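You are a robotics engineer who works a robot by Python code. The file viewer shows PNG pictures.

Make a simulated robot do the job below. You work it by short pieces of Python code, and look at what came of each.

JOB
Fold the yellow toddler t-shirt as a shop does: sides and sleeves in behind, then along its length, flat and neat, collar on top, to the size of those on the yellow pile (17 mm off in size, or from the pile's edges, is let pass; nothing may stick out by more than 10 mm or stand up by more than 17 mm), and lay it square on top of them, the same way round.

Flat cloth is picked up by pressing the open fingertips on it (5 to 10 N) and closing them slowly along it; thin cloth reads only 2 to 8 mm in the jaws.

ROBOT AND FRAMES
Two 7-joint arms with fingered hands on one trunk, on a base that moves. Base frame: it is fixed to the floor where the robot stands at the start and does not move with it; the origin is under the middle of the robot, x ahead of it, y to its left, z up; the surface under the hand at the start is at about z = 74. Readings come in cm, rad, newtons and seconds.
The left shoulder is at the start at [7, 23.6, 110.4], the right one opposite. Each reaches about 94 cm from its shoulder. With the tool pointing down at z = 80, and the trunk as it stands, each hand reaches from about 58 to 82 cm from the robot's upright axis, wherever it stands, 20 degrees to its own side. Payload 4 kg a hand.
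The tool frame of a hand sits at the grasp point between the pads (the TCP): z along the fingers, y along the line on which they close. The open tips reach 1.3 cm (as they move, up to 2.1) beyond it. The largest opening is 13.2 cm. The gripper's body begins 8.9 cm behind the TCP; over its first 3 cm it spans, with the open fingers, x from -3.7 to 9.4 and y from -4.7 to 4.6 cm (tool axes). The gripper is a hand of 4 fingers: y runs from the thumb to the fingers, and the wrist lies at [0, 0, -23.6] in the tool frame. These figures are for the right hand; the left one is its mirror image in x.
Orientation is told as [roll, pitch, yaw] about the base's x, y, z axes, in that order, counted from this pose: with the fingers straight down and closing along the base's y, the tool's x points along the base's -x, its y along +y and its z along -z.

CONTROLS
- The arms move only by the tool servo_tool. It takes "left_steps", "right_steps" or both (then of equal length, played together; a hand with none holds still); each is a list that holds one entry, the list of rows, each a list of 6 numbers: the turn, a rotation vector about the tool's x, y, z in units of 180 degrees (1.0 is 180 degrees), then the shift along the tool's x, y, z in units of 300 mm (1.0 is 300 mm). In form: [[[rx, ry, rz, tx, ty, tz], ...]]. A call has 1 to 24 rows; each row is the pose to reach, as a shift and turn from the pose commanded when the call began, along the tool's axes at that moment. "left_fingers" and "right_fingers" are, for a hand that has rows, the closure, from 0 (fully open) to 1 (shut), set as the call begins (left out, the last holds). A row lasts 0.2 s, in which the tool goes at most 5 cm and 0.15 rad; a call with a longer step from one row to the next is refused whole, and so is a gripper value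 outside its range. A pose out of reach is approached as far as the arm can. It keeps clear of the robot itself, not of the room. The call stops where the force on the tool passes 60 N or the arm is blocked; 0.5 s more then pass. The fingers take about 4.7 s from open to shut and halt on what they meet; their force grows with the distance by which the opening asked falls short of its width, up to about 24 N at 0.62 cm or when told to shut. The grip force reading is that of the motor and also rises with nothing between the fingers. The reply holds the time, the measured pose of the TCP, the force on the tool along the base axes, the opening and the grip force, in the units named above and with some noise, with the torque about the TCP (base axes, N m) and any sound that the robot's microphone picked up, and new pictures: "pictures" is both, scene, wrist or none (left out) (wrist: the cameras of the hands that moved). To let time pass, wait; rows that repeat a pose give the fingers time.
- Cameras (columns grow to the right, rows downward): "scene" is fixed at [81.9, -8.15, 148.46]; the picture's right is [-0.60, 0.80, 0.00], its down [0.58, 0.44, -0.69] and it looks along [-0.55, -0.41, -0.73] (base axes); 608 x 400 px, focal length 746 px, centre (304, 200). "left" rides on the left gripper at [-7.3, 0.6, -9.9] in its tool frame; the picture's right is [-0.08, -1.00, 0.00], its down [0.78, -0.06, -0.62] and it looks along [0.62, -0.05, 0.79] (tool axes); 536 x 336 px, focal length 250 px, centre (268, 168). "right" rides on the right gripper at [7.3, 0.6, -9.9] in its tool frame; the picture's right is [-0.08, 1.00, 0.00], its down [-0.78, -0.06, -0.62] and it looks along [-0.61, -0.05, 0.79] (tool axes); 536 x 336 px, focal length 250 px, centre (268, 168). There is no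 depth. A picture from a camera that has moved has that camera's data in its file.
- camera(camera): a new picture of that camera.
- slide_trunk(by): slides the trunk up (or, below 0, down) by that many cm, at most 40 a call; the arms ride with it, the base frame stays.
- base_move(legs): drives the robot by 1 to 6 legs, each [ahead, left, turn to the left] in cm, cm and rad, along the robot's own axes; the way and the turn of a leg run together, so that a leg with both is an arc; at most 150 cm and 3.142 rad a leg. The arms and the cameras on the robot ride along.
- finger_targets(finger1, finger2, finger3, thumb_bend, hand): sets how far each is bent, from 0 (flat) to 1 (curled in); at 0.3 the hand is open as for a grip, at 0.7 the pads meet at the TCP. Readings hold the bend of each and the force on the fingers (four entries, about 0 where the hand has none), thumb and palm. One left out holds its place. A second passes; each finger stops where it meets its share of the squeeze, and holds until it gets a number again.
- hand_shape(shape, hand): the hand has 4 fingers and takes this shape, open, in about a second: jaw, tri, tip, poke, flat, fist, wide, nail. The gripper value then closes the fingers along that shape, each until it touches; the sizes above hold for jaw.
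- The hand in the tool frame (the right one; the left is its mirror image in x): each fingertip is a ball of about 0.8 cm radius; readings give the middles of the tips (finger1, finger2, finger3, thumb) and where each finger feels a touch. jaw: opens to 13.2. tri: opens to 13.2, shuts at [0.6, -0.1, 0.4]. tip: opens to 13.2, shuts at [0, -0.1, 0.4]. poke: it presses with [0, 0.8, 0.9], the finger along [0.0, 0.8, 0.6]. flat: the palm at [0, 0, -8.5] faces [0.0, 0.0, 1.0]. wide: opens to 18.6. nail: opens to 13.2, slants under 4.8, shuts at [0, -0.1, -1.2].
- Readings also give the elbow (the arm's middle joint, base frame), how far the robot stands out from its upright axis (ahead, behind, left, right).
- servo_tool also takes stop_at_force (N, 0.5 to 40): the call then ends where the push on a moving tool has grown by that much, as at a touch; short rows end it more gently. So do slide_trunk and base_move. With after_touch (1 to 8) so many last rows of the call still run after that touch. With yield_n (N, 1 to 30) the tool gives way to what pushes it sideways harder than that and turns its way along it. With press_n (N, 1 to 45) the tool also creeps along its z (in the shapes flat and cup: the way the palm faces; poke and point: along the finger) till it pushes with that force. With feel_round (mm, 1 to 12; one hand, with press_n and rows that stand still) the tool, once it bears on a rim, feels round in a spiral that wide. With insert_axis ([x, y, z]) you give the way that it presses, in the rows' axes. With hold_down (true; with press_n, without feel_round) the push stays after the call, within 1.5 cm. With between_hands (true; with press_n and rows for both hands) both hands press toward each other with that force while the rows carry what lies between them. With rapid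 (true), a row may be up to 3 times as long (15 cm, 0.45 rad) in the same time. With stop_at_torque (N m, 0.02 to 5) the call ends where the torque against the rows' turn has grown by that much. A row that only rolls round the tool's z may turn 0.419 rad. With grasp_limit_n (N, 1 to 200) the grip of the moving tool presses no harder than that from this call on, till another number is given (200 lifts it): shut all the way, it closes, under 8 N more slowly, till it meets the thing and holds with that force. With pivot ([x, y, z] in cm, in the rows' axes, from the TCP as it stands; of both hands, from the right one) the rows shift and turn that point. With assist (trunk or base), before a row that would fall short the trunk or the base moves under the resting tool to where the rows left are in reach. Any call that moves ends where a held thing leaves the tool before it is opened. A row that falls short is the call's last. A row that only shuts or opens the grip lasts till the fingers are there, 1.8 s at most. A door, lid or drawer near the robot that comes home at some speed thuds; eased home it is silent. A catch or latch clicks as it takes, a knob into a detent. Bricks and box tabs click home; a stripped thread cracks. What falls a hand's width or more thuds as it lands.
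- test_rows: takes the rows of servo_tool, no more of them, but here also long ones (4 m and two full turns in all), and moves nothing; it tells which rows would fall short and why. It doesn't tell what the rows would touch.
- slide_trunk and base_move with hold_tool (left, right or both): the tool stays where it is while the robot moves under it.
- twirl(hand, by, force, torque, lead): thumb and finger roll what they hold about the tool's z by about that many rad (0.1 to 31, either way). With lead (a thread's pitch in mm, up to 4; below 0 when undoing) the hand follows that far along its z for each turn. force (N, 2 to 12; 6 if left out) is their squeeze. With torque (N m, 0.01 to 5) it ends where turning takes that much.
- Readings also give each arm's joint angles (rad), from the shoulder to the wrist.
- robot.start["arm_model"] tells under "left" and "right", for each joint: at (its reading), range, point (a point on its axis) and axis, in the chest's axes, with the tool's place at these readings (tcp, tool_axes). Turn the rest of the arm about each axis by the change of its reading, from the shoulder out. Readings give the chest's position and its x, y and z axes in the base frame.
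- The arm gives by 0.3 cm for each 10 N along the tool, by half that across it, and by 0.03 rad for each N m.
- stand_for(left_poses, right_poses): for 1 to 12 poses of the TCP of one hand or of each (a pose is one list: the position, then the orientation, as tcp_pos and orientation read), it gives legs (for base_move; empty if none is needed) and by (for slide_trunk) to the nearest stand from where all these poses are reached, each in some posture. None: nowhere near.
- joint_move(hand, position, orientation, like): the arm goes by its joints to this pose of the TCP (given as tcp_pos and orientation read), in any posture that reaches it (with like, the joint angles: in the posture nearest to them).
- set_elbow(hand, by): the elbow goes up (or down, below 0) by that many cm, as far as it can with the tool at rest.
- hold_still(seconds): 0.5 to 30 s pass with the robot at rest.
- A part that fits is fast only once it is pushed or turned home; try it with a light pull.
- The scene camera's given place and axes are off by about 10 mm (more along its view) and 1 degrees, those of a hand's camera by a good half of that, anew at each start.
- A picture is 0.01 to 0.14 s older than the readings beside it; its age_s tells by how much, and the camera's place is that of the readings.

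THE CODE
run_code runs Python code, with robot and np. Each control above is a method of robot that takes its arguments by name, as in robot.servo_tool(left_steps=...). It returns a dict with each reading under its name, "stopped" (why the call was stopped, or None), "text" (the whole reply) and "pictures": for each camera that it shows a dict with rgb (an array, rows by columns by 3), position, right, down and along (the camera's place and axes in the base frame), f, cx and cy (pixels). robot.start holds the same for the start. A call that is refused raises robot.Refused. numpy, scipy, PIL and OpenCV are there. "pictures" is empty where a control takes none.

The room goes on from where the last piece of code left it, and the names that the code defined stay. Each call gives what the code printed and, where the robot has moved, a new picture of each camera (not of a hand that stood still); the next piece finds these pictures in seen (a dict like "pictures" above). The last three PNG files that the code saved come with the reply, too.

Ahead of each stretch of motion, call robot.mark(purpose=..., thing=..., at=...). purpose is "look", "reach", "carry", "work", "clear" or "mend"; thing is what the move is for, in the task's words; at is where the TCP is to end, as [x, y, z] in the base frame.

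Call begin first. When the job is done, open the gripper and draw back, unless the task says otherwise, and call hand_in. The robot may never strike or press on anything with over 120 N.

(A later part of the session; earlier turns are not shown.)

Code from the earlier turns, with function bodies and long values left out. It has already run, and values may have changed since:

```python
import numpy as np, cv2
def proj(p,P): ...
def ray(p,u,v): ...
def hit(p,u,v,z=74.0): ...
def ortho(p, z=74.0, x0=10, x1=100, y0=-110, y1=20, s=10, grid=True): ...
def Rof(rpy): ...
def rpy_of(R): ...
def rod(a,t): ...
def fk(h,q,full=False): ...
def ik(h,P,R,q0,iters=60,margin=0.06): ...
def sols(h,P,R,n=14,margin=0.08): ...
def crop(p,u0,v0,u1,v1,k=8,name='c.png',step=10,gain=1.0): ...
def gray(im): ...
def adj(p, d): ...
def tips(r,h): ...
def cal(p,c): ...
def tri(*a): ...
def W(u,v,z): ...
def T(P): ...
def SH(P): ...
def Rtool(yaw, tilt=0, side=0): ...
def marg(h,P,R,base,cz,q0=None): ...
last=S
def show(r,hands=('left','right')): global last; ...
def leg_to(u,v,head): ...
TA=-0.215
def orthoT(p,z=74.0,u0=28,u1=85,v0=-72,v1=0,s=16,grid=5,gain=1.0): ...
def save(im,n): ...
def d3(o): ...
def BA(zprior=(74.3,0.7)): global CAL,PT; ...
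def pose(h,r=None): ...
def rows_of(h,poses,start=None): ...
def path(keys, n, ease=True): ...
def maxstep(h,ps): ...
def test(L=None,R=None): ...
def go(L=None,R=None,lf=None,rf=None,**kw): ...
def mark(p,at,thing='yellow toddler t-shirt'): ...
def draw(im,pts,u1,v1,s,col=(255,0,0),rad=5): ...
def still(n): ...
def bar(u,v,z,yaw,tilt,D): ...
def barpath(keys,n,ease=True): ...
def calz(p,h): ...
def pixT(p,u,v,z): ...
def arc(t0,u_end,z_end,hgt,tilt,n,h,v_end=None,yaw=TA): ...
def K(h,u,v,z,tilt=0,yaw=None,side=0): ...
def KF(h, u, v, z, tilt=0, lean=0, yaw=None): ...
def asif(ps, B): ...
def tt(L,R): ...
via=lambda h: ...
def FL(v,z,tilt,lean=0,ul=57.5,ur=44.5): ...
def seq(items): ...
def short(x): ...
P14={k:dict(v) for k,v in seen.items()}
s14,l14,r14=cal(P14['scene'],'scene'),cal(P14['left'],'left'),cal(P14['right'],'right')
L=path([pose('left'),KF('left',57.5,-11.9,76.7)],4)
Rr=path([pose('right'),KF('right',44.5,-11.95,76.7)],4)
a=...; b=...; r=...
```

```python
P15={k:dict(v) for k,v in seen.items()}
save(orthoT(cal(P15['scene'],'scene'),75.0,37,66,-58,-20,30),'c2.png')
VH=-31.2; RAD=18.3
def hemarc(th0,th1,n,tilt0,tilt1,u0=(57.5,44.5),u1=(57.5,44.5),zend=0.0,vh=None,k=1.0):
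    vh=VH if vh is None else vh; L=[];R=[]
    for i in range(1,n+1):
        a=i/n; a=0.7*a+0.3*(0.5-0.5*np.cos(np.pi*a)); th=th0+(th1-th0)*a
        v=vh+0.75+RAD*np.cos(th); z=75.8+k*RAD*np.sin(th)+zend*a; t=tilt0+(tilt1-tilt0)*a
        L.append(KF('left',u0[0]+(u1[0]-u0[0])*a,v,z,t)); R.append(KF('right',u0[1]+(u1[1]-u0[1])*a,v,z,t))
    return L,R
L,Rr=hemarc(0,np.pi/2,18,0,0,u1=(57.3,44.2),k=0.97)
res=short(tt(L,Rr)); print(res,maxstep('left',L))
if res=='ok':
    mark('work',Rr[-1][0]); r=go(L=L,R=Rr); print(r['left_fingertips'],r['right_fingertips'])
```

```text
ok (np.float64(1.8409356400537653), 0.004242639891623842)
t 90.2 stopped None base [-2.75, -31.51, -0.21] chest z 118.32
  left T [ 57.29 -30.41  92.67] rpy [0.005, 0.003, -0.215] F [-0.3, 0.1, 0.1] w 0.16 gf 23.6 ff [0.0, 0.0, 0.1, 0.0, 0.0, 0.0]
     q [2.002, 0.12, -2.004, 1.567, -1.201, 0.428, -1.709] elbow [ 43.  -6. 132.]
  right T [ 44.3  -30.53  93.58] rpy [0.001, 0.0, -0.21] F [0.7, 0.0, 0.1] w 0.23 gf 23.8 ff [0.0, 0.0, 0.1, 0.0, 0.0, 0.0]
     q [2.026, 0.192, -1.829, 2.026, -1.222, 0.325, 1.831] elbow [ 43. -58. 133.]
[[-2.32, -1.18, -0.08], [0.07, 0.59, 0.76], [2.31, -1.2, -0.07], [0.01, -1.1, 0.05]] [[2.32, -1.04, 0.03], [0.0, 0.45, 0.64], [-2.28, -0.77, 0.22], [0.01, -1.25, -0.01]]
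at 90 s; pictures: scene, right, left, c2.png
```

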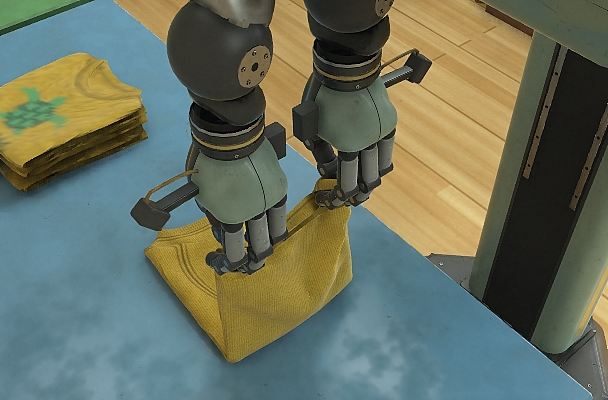

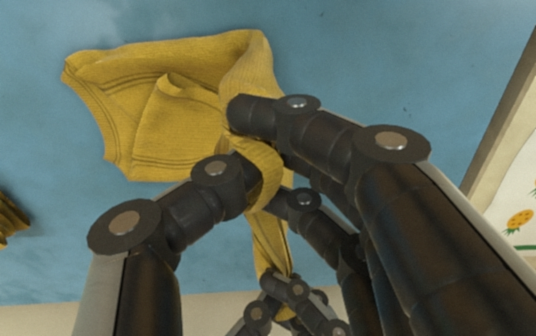

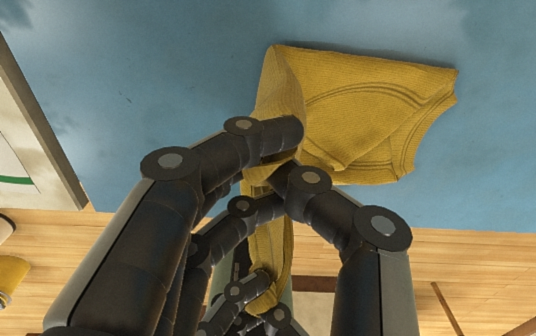

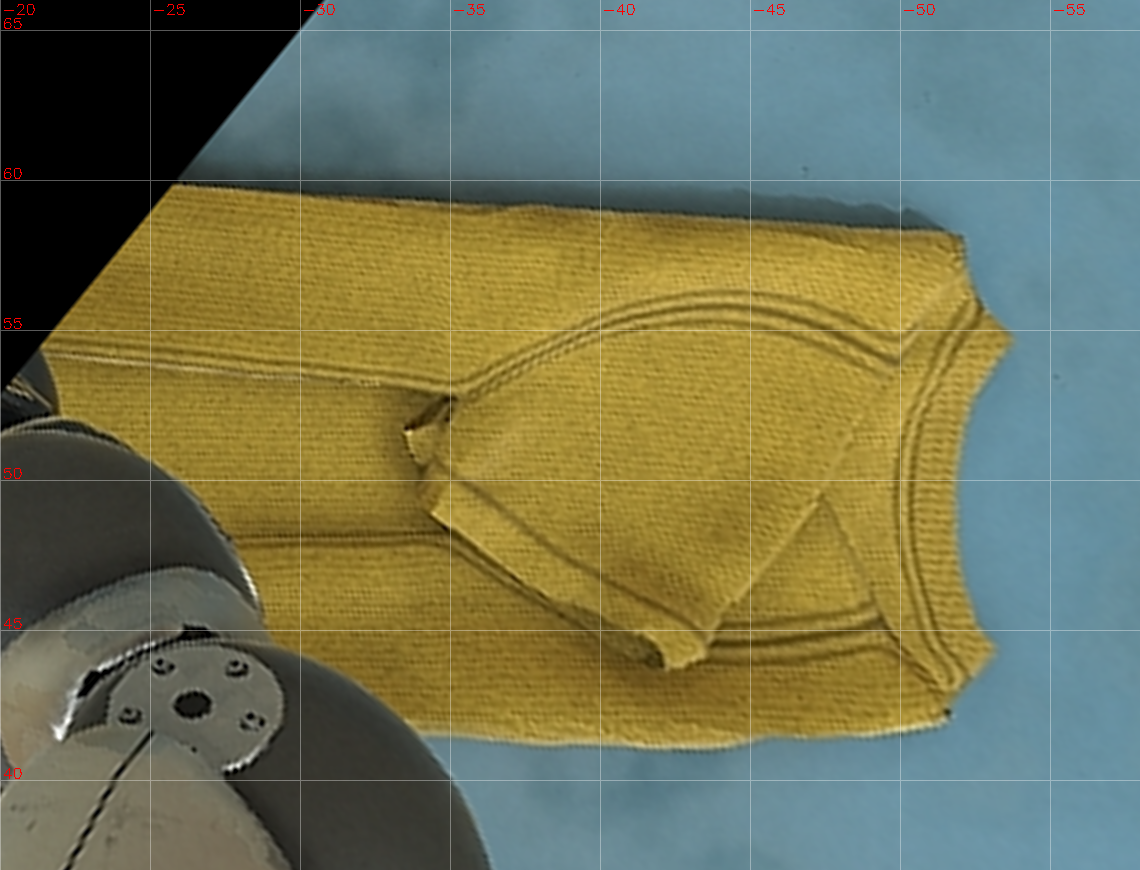

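```python
P16={k:dict(v) for k,v in seen.items()}
s16,l16,r16=cal(P16['scene'],'scene'),cal(P16['left'],'left'),cal(P16['right'],'right')
crop(P16['scene'],130,160,380,380,6,'c1.png',gain=1.4)
save(np.hstack([orthoT(l16,74.6,37,66,-58,-22,22),orthoT(r16,75.5,37,66,-58,-22,22)]),'c2.png')
a=crop(P16['left'],200,30,350,336,4,'c3.png',gain=1.5); b=crop(P16['right'],180,20,330,326,4,'c3.png',gain=1.5); save(np.hstack([a,b]),'c3.png')
print('far corner',T(tri((s16,(232,363)),(l16,(273,44)))[0]),'near corner',T(tri((s16,(353,279)),(r16,(259,29)))[0]))
```

```text
far corner [ 59.228 -31.115  75.053] near corner [ 41.456 -31.065  76.092]
at 90 s; pictures: c1.png, c2.png, c3.png
```

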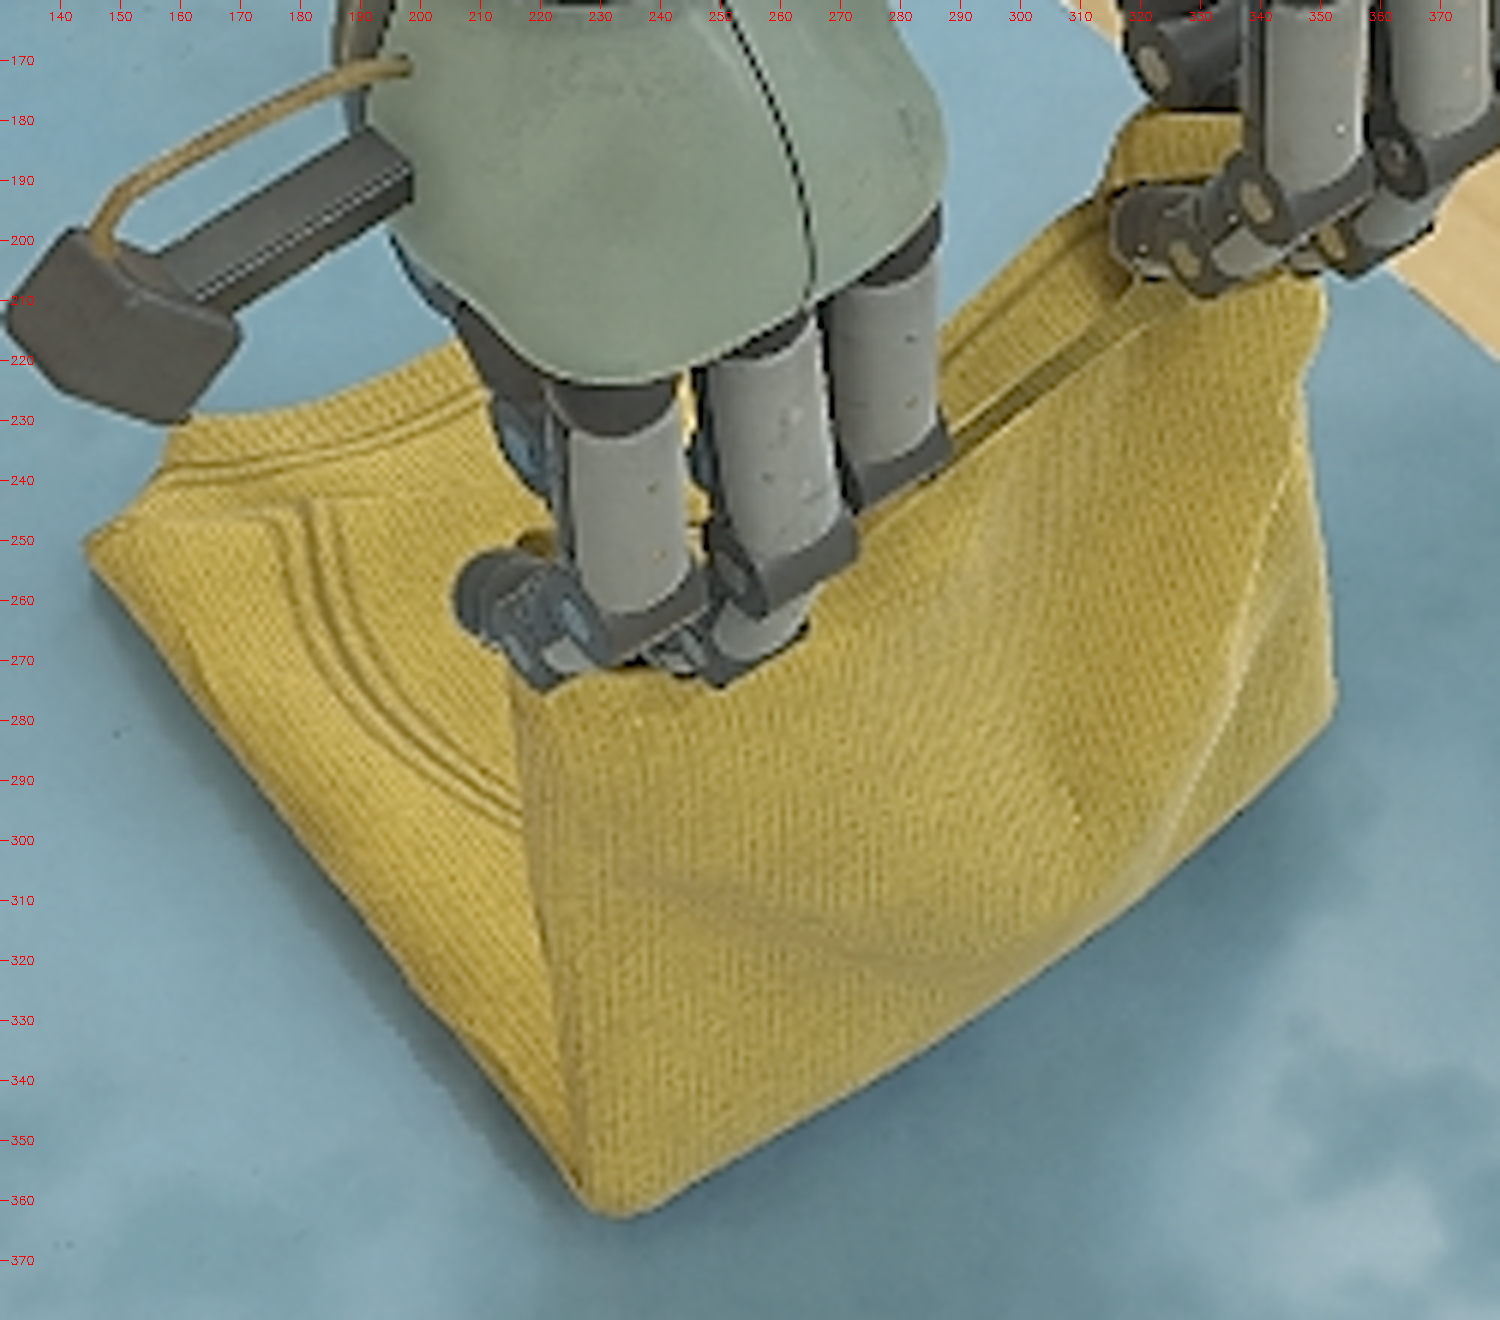

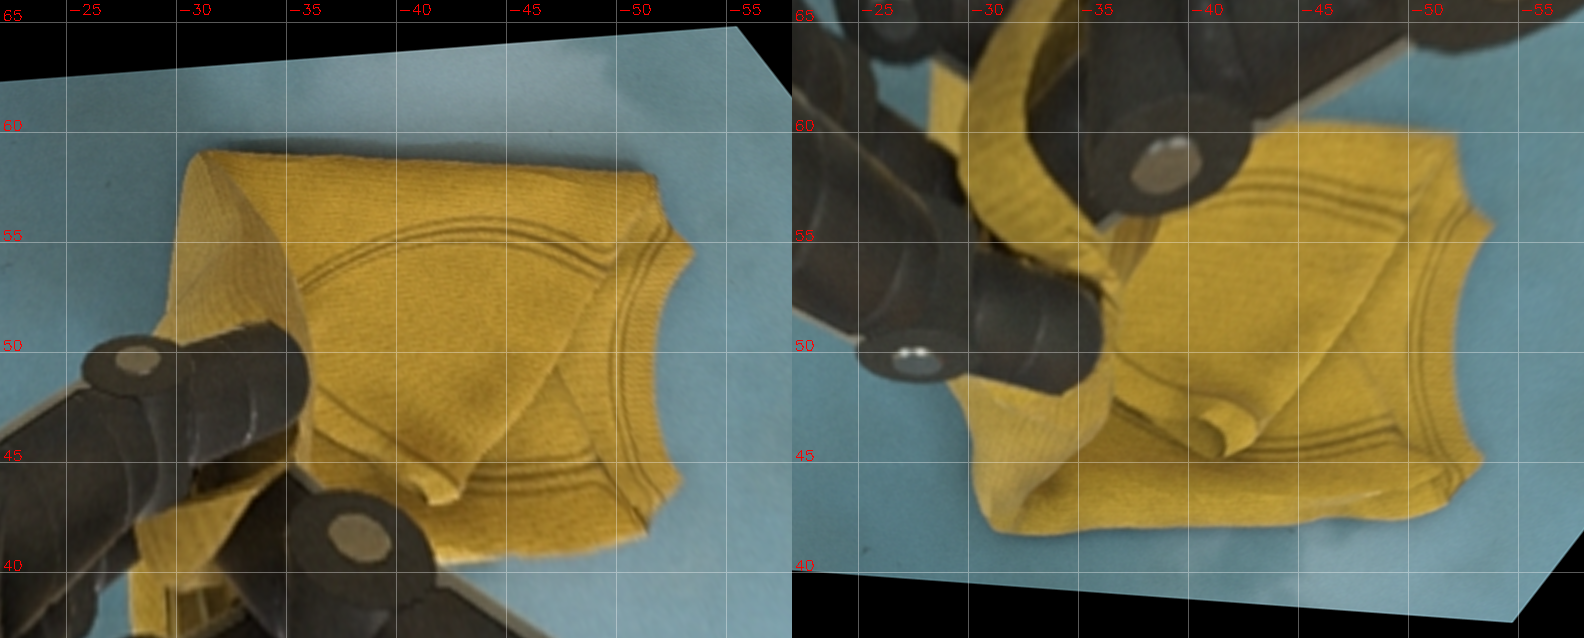

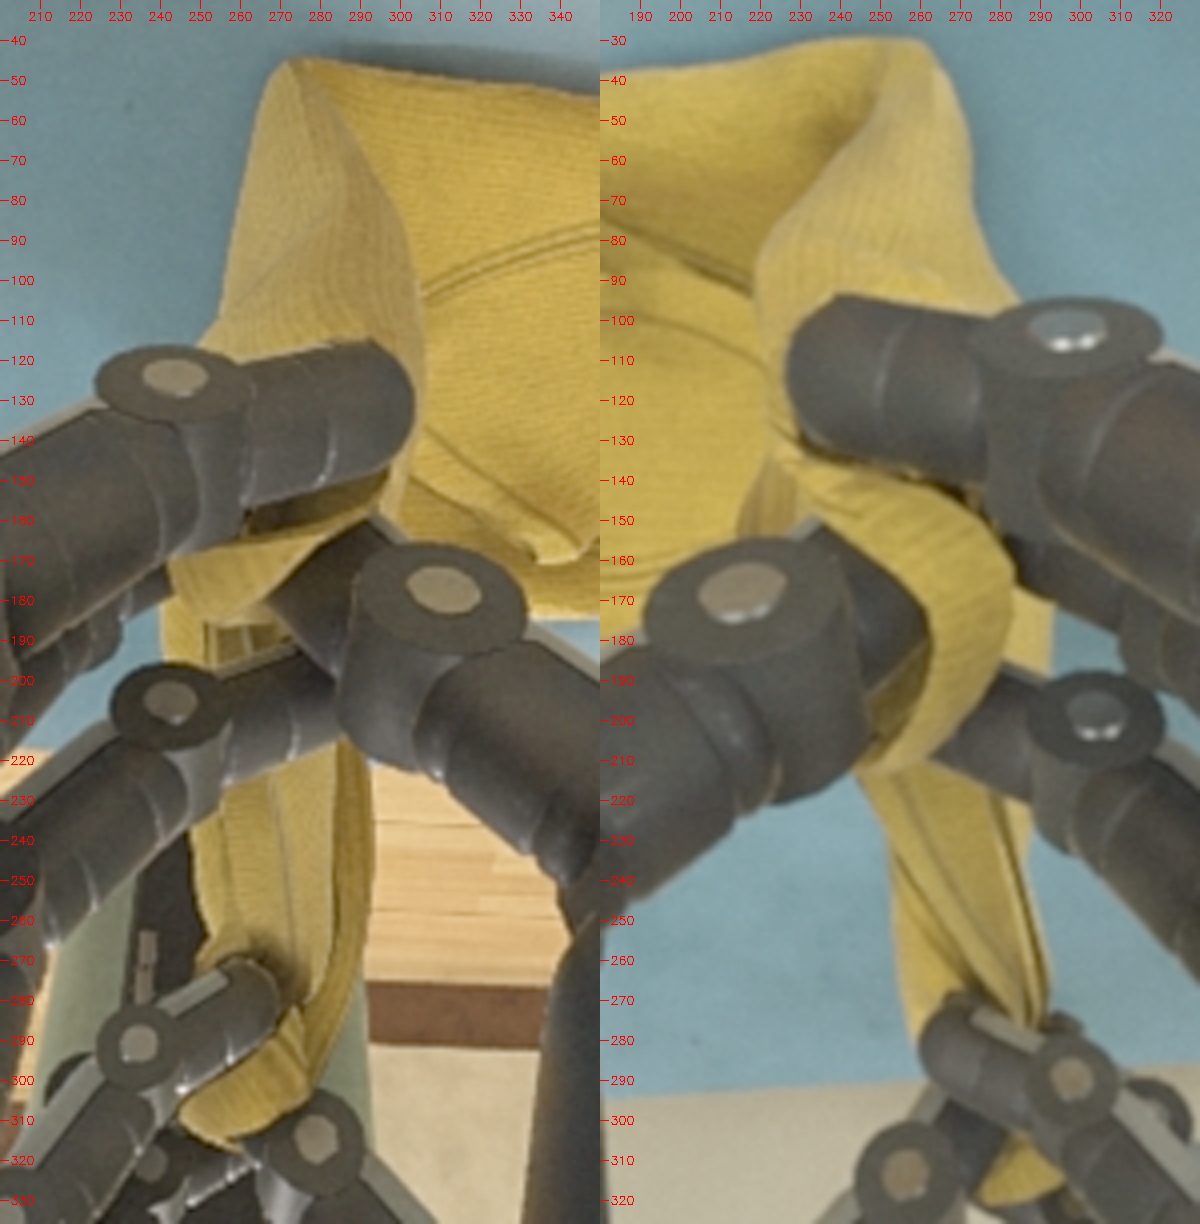

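```python
via=lambda h:[pose(h)]
def second(n=18):
    L=[];R=[]
    for i in range(1,n+1):
        a=i/n; a=0.7*a+0.3*(0.5-0.5*np.cos(np.pi*a)); th=np.pi/2+(np.radians(82))*a
        v=-30.45+17.9*np.cos(th); z=75.8+17.4*np.sin(th)+0.35*(1-a); t=-0.38*a
        L.append(KF('left',57.3-0.65*a,v,z,t)); R.append(KF('right',44.3-0.65*a,v,z,t))
    return L,R
L,Rr=second(); print(T(L[-1][0]),T(Rr[-1][0]))
for B in [(4,-43,-0.15),(4,-45,-0.12),(4,-46,-0.12),(4,-44,-0.18)]:
    top=(pose('left'),pose('right'))
    print(B,short(tt(asif([top[0]]+L+[KF('left',56.6,-52,81,-0.3)],B),asif([top[1]]+Rr+[KF('right',43.6,-52,81,-0.3)],B))),'pick',short(seq([(B,FL(-40,82,0)),(B,FL(-31.5,76,0,ul=56.5,ur=44.3))])))
```

```text
[ 56.65  -48.176  77.772] [ 43.65  -48.176  78.672]
(4, -43, -0.15) ok pick ok
(4, -45, -0.12) ok pick ok
(4, -46, -0.12) ok pick ok
(4, -44, -0.18) ok pick ok
at 90 s; pictures: scene
```

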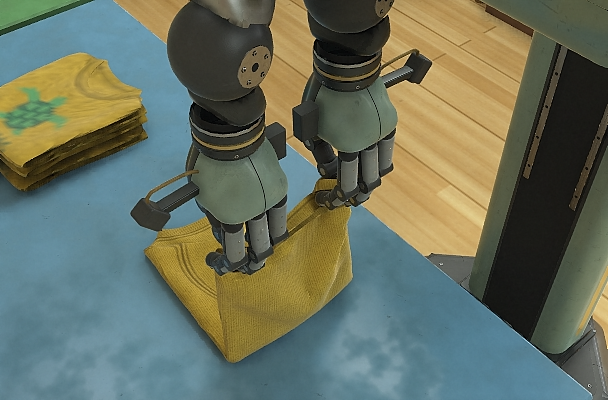

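```python
mark('work',Rr[-1][0])
r=show(robot.base_move(legs=[leg_to(4,-44,TA-0.16)],hold_tool='both'))
L,Rr=second()
res=short(tt(L,Rr)); print(res,maxstep('left',L),maxstep('right',Rr))
if res=='ok' and r['stopped'] is None:
    r=go(L=L,R=Rr); print(r['left_fingertips'],r['right_fingertips'])
```

```text
t 93.4 stopped None base [-5.71, -43.73, -0.383] chest z 118.32
  left T [ 57.34 -30.32  92.62] rpy [0.005, 0.002, -0.215] F [0.0, 0.1, 0.2] w 0.16 gf 24.1 ff [0.1, 0.0, 0.0, 0.0, 0.1, 0.1]
     q [2.112, 0.67, -2.135, 1.923, -1.237, 0.318, -1.789] elbow [ 43.  -7. 132.]
  right T [ 44.3  -30.35  93.63] rpy [0.005, 0.002, -0.213] F [0.7, 0.2, -0.5] w 0.23 gf 24.9 ff [0.0, 0.0, 0.1, 0.1, 0.0, 0.1]
     q [2.025, -0.349, -1.778, 1.503, -1.222, 0.445, 1.719] elbow [ 38. -58. 132.]
ok (np.float64(1.659700035040994), 0.02467572390479284) (np.float64(1.6597000350409887), 0.02467572390479284)
t 98.0 stopped None base [-5.71, -43.71, -0.383] chest z 118.26
  left T [ 56.68 -48.32  77.86] rpy [0.382, -0.002, -0.216] F [0.0, 0.5, 0.8] w 0.12 gf 24.1 ff [0.1, 0.1, 0.0, 0.1, 0.1, 0.0]
     q [1.655, -0.185, -2.157, 1.145, -1.438, 0.279, -1.703] elbow [ 46. -36. 119.]
  right T [ 43.67 -48.35  78.68] rpy [0.38, -0.003, -0.215] F [1.1, 0.2, 0.9] w 0.2 gf 23.8 ff [0.1, 0.0, 0.1, 0.0, 0.0, 0.0]
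     q [1.637, 0.429, -2.005, 2.026, -0.801, -0.054, 1.361] elbow [ 37. -85. 119.]
[[-2.32, -1.18, -0.08], [0.0, 0.6, 0.82], [2.31, -1.2, -0.07], [0.06, -1.17, 0.01]] [[2.32, -1.04, 0.03], [0.0, 0.45, 0.64], [-2.28, -0.77, 0.22], [-0.01, -1.13, 0.04]]
at 98 s; pictures: scene, right, left
```

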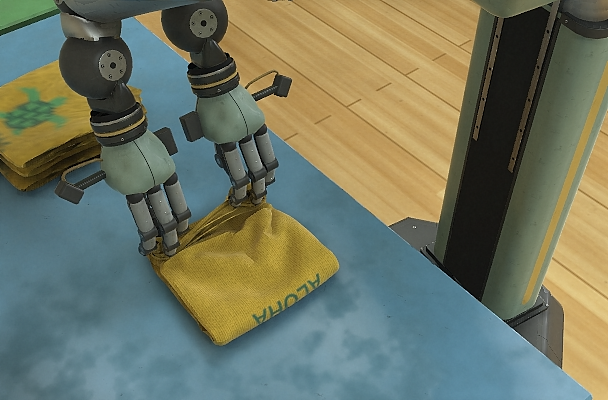

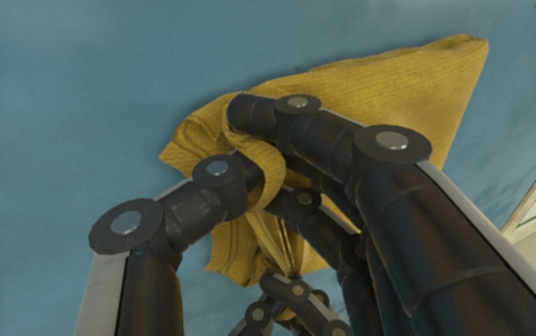

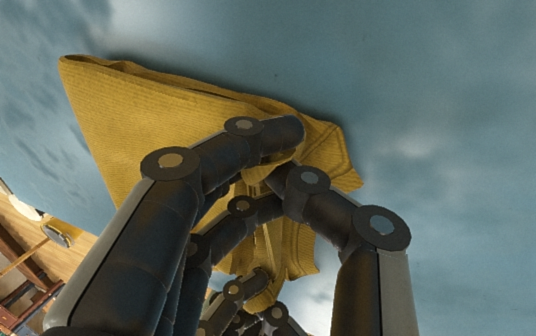

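```python
P17={k:dict(v) for k,v in seen.items()}
s17,l17,r17=cal(P17['scene'],'scene'),cal(P17['left'],'left'),cal(P17['right'],'right')
crop(P17['scene'],120,160,360,360,6,'c1.png',gain=1.4)
save(np.hstack([orthoT(l17,74.8,37,66,-58,-26,26),orthoT(r17,75.7,37,66,-58,-26,26)]),'c2.png')
save(orthoT(s17,76,37,66,-58,-26,34),'c3.png')
print('far corner',T(tri((s17,(217,345)),(l17,(59,58)))[0]),'near corner',T(tri((s17,(339,267)),(r17,(488,41)))[0]))
print('tips',T(hit(l17,364,186,74.3)),T(hit(r17,159,156,75.3)))
```

```text
far corner [ 59.28  -33.435  76.334] near corner [ 41.417 -32.931  76.577]
tips [ 54.406 -53.885  74.3  ] [ 43.91  -53.302  75.3  ]
at 98 s; pictures: c1.png, c2.png, c3.png
```

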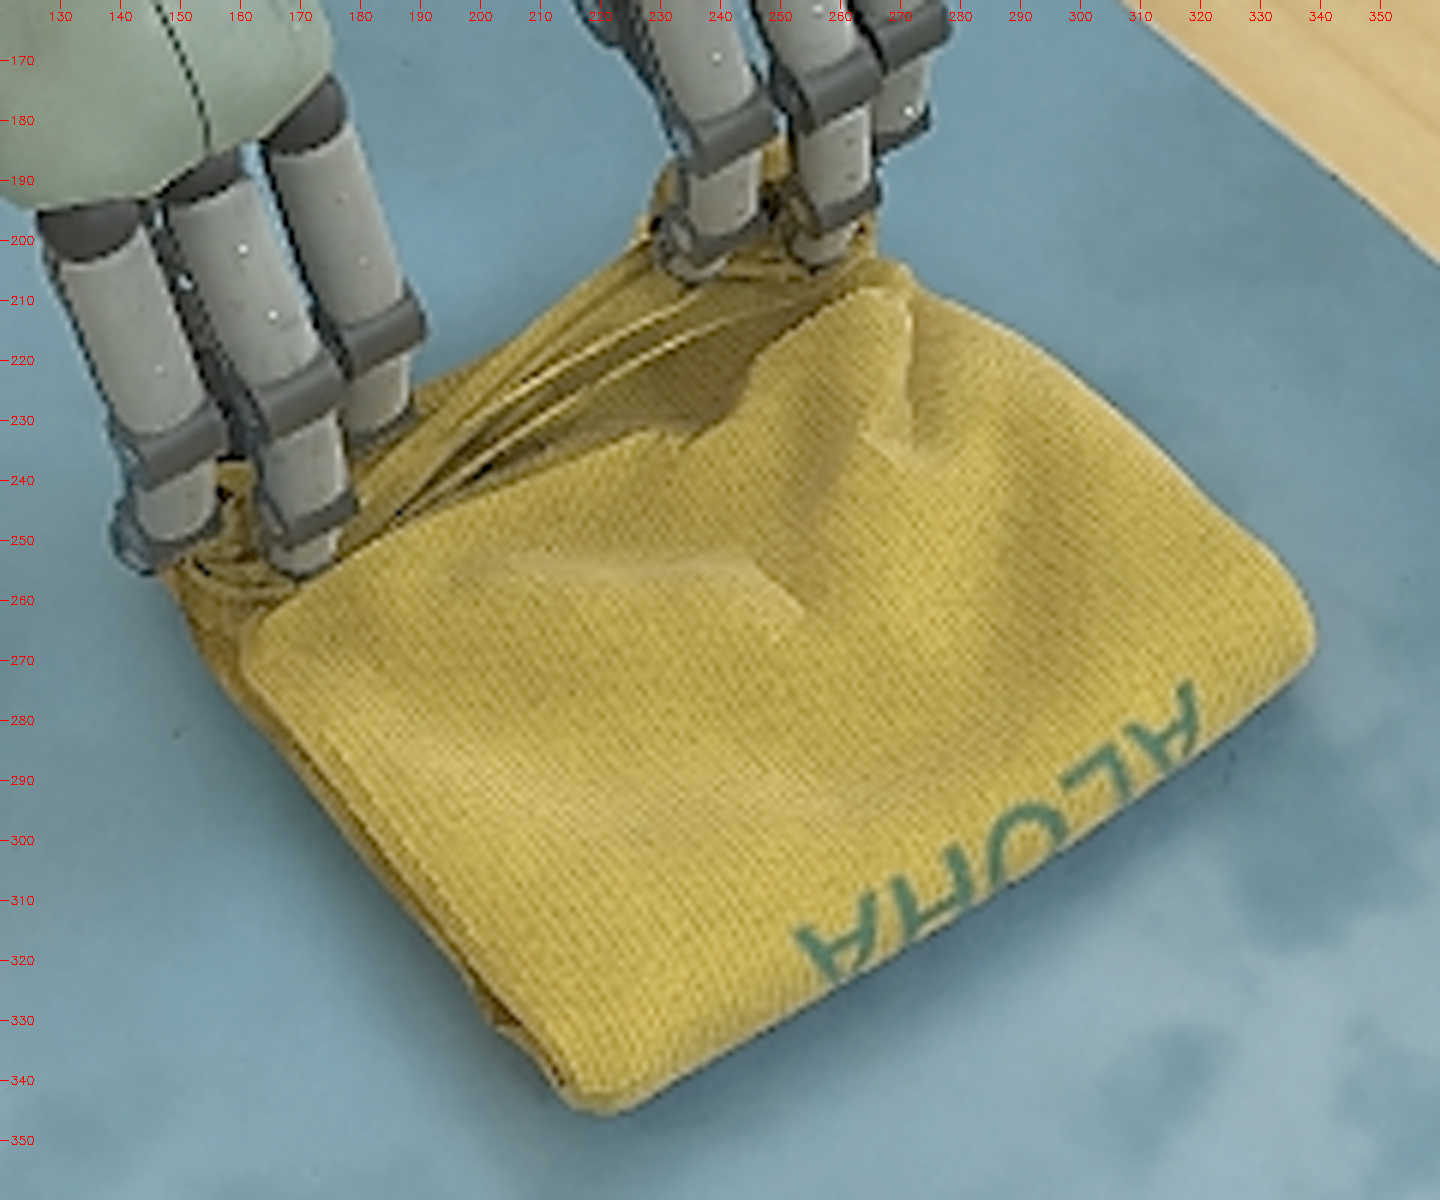

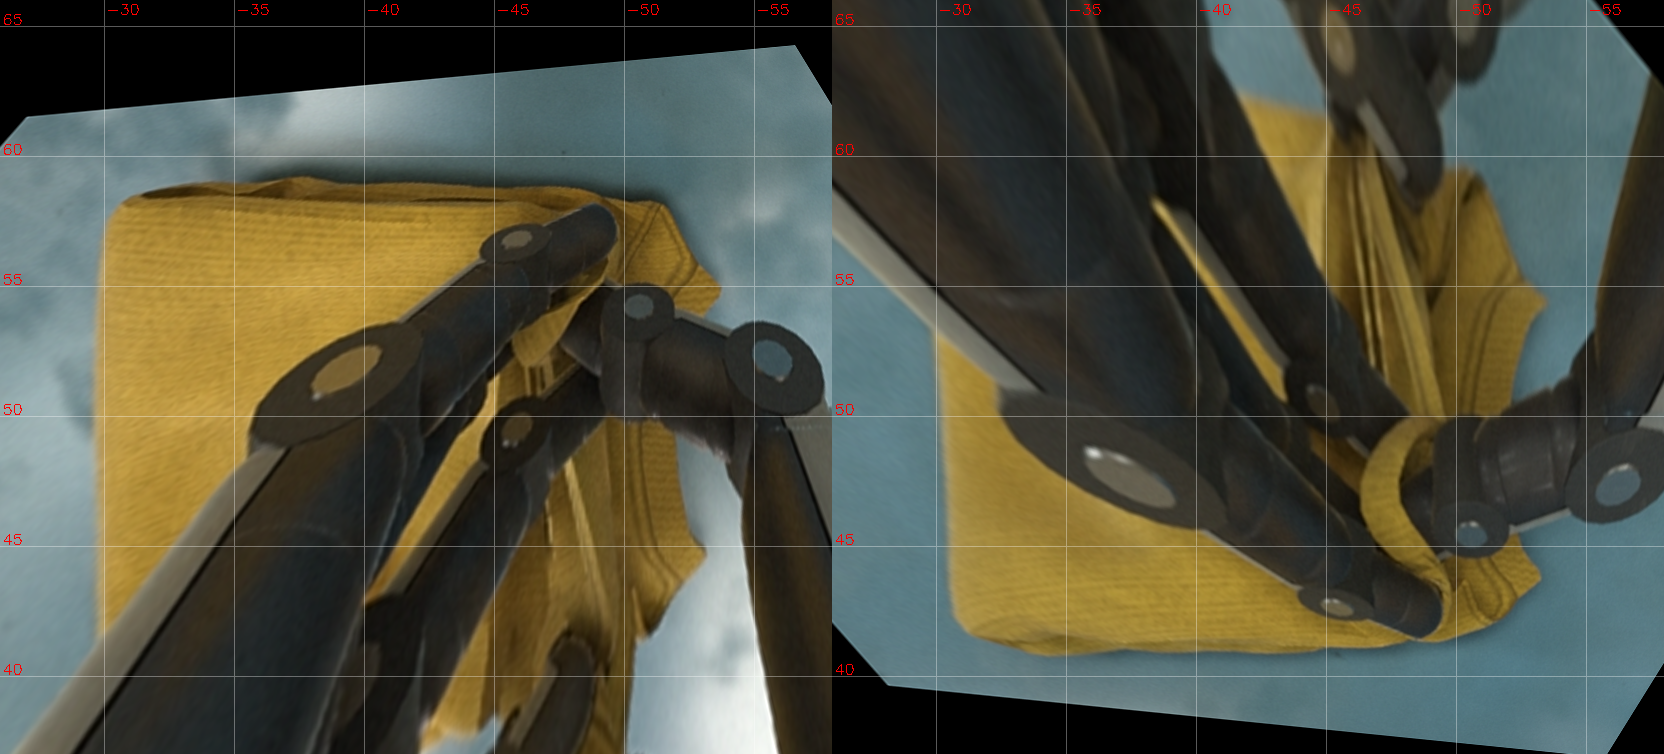

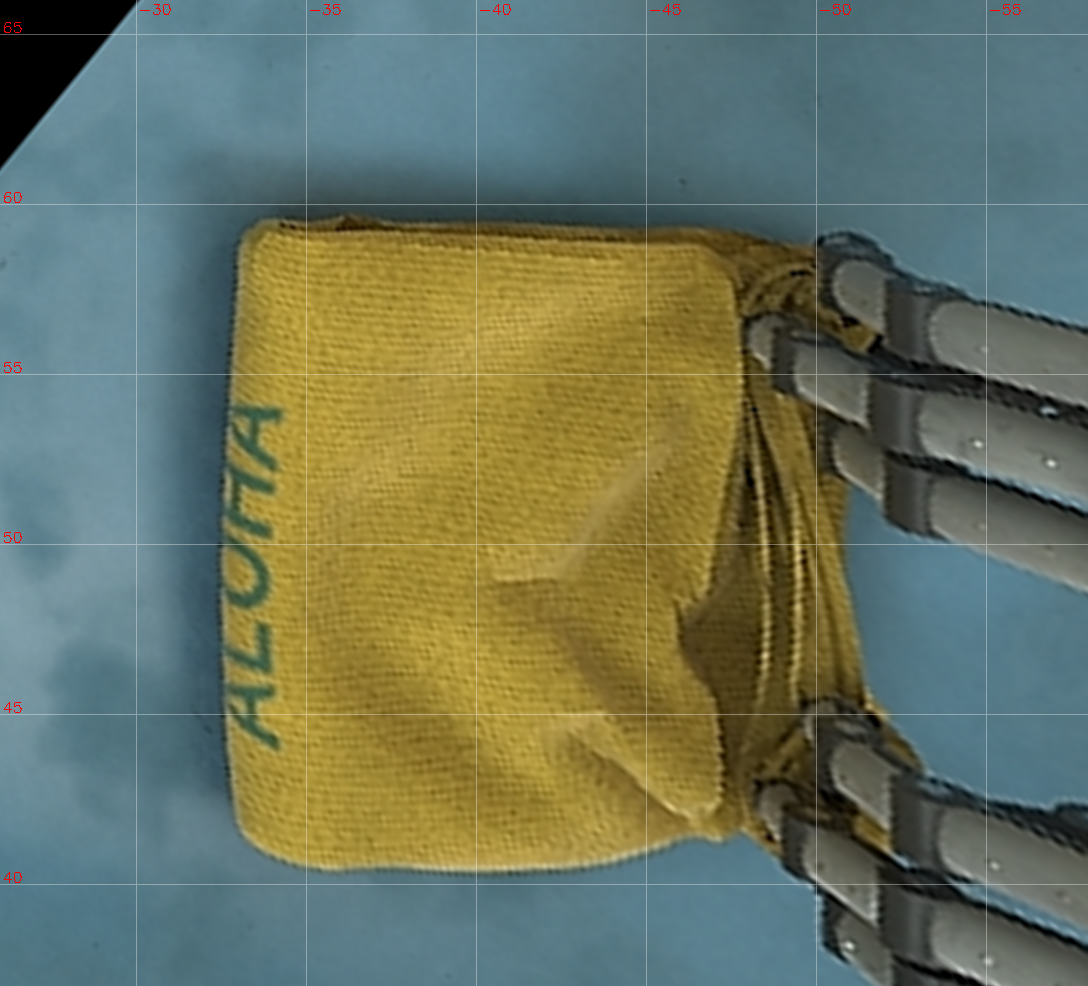

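```python
def two(v,z,t,du=0): return KF('left',56.7+du,v,z,t),KF('right',43.7+du,v,z,t)
ks=[two(-46.8,83,-0.3),two(-43.3,88.3,-0.18),two(-37.3,92.6,-0.05,0.2)]
L=path([pose('left')]+[k[0] for k in ks],12); Rr=path([pose('right')]+[k[1] for k in ks],12)
res=short(tt(L,Rr)); print(res,maxstep('left',L))
if res=='ok':
    mark('mend',Rr[-1][0]); r=go(L=L,R=Rr)
```

```text
ok (np.float64(1.8981927796097917), 0.03507575379092369)
t 101.5 stopped None base [-5.71, -43.71, -0.383] chest z 118.29
  left T [ 56.84 -37.1   92.04] rpy [0.051, 0.005, -0.213] F [-0.2, 0.1, 0.2] w 0.12 gf 24.0 ff [0.0, 0.0, 0.1, 0.0, 0.1, 0.0]
     q [2.077, 0.456, -2.108, 1.847, -1.215, 0.353, -1.651] elbow [ 45. -14. 133.]
  right T [ 43.89 -37.17  93.01] rpy [0.05, 0.0, -0.217] F [0.6, 0.2, 0.2] w 0.2 gf 24.5 ff [0.0, 0.0, 0.0, 0.0, 0.0, 0.1]
     q [1.974, -0.11, -1.761, 1.768, -1.206, 0.335, 1.747] elbow [ 39. -66. 131.]
at 102 s; pictures: scene, right, left
```

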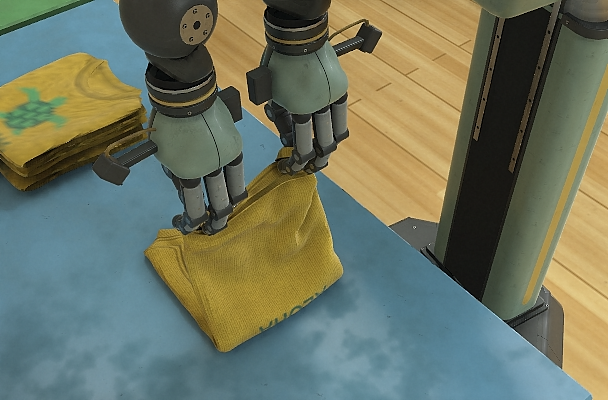

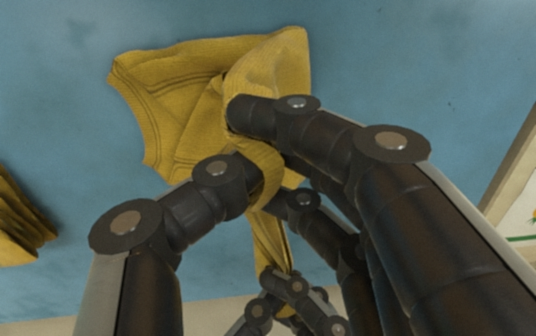

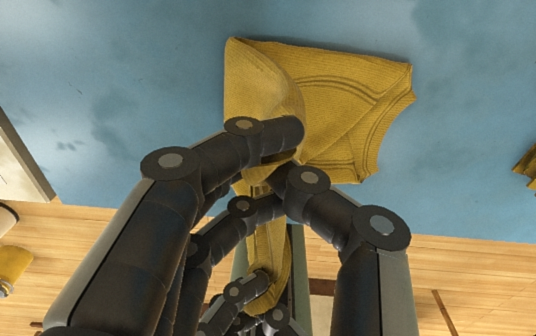

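```python
P18={k:dict(v) for k,v in seen.items()}
s18,l18,r18=cal(P18['scene'],'scene'),cal(P18['left'],'left'),cal(P18['right'],'right')
crop(P18['scene'],130,130,370,370,5,'c1.png',gain=1.4)
save(np.hstack([orthoT(l18,74.6,37,66,-58,-26,26),orthoT(r18,75.5,37,66,-58,-26,26)]),'c2.png')
```

```text
at 102 s; pictures: c1.png, c2.png
```

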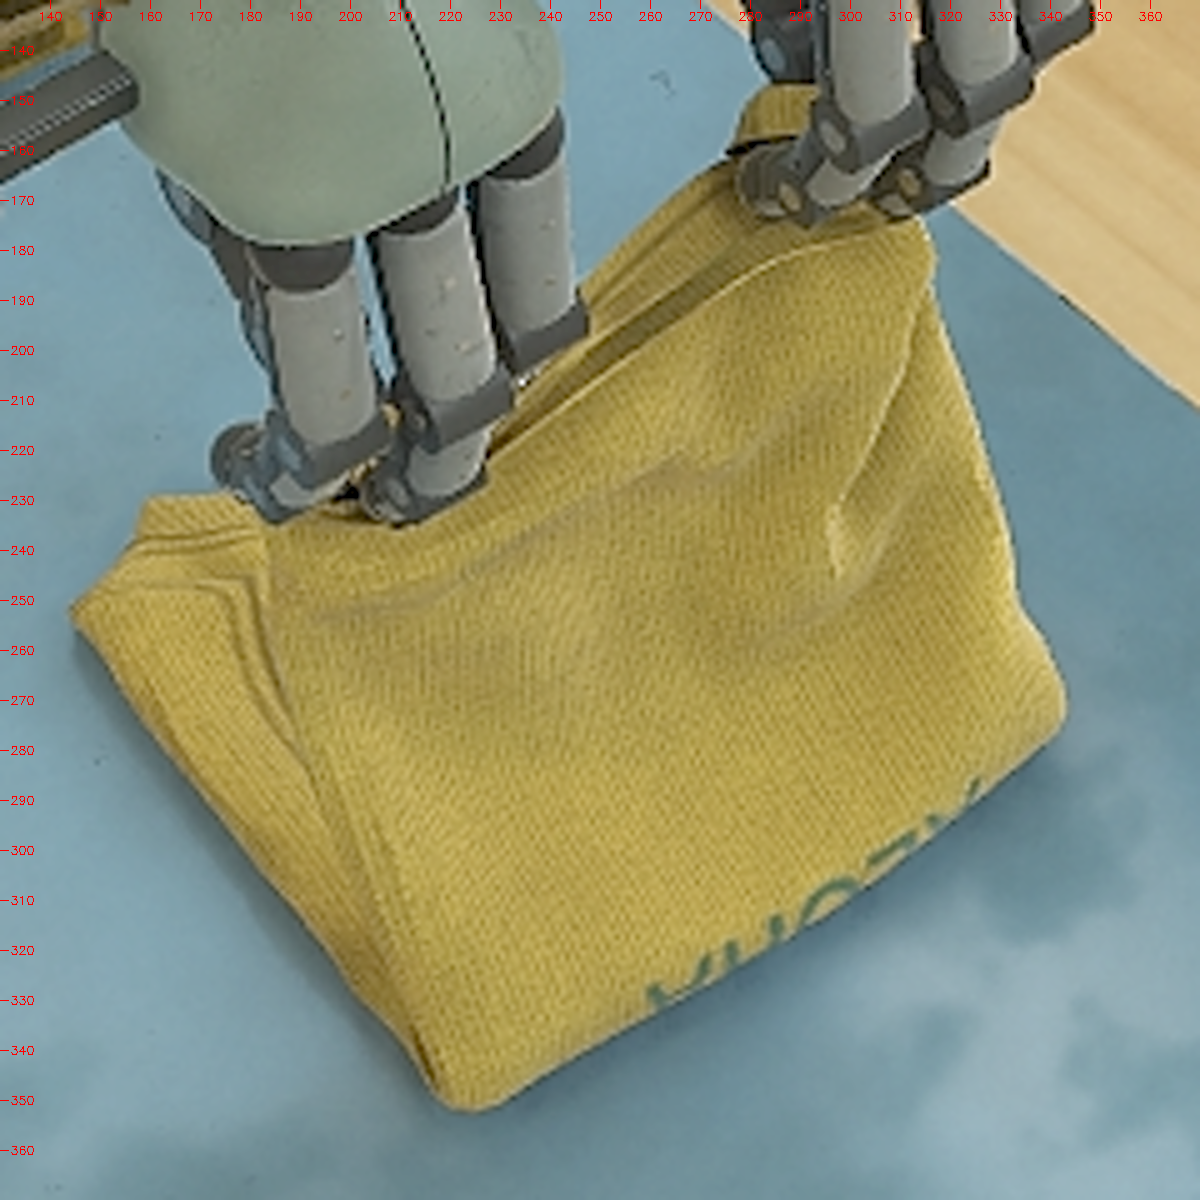

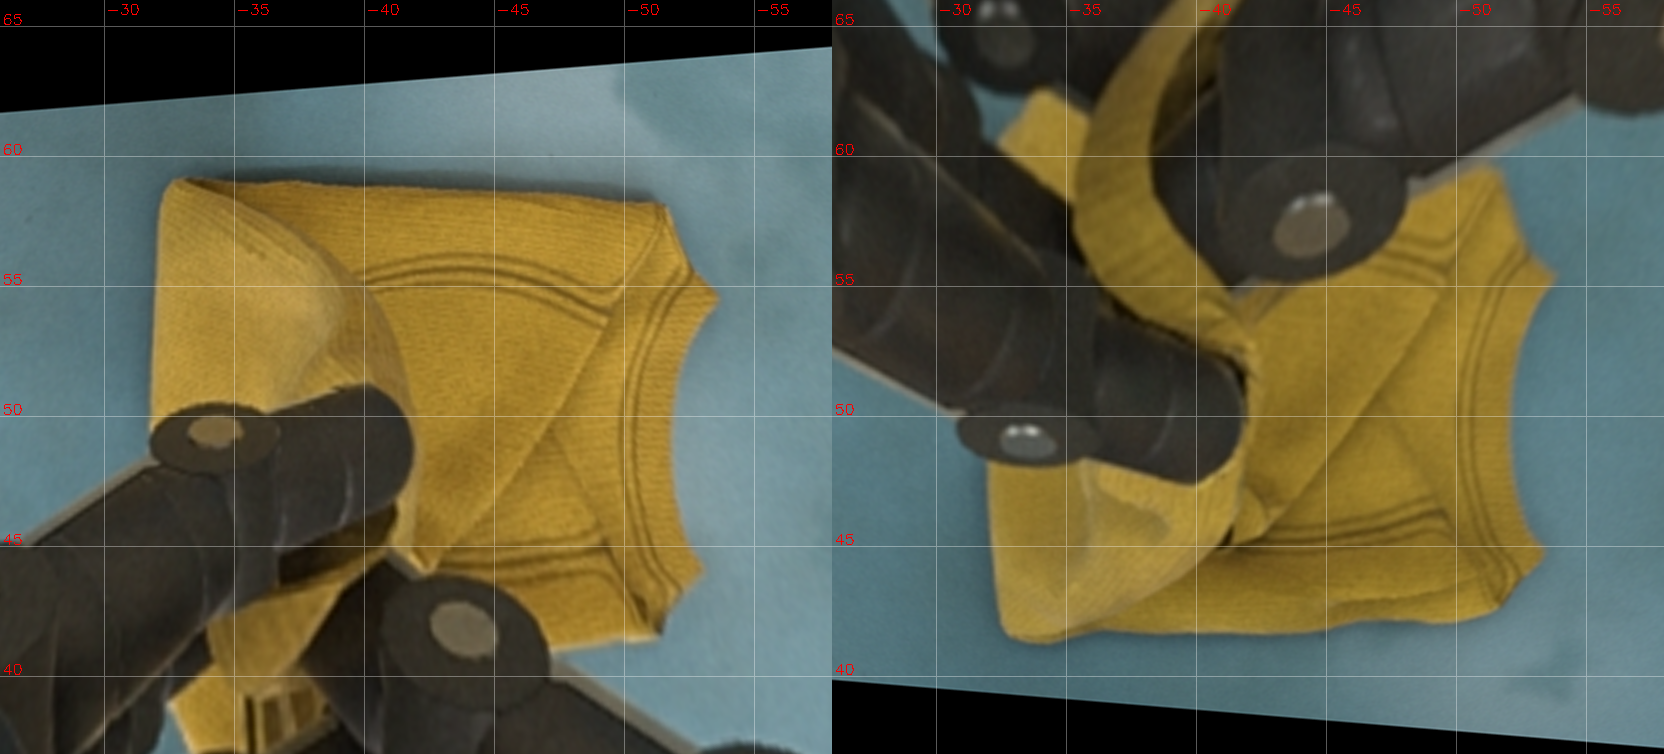

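```python
ks=[two(-41.5,88.3,-0.2,0.1),two(-44.9,83.8,-0.35),two(-46.6,80.3,-0.44)]
L=path([pose('left')]+[k[0] for k in ks],13); Rr=path([pose('right')]+[k[1] for k in ks],13)
res=short(tt(L,Rr)); print(res,maxstep('left',L))
if res=='ok':
    mark('work',Rr[-1][0]); r=go(L=L,R=Rr,pictures='both')
    P19=r['pictures']; s19,l19,r19=cal(P19['scene'],'scene'),cal(P19['left'],'left'),cal(P19['right'],'right')
    crop(P19['scene'],120,160,360,360,6,'c1.png',gain=1.4)
    save(orthoT(s19,76,37,66,-58,-26,30),'c3.png')
    a=crop(P19['left'],40,30,390,336,3,'c2.png',gain=1.5); b=crop(P19['right'],150,20,500,326,3,'c2.png',gain=1.5); save(np.hstack([a,b]),'c2.png')
```

```text
ok (np.float64(1.4482065697253996), 0.03826717307242592)
t 105.8 stopped None base [-5.71, -43.71, -0.383] chest z 118.31
  left T [ 56.74 -46.77  79.91] rpy [0.436, -0.002, -0.217] F [-0.2, 0.3, 0.6] w 0.08 gf 23.5 ff [0.0, 0.0, 0.0, 0.1, 0.0, 0.1]
     q [1.747, -0.216, -2.262, 1.206, -1.4, 0.398, -1.667] elbow [ 46. -37. 122.]
  right T [ 43.76 -46.63  80.82] rpy [0.442, 0.004, -0.211] F [0.7, 0.5, 0.3] w 0.16 gf 24.0 ff [0.0, 0.1, 0.1, 0.1, 0.0, 0.0]
     q [1.868, 0.318, -2.255, 2.056, -0.489, 0.042, 1.477] elbow [ 38. -82. 126.]
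at 106 s; pictures: scene, right, left, c1.png, c3.png
```

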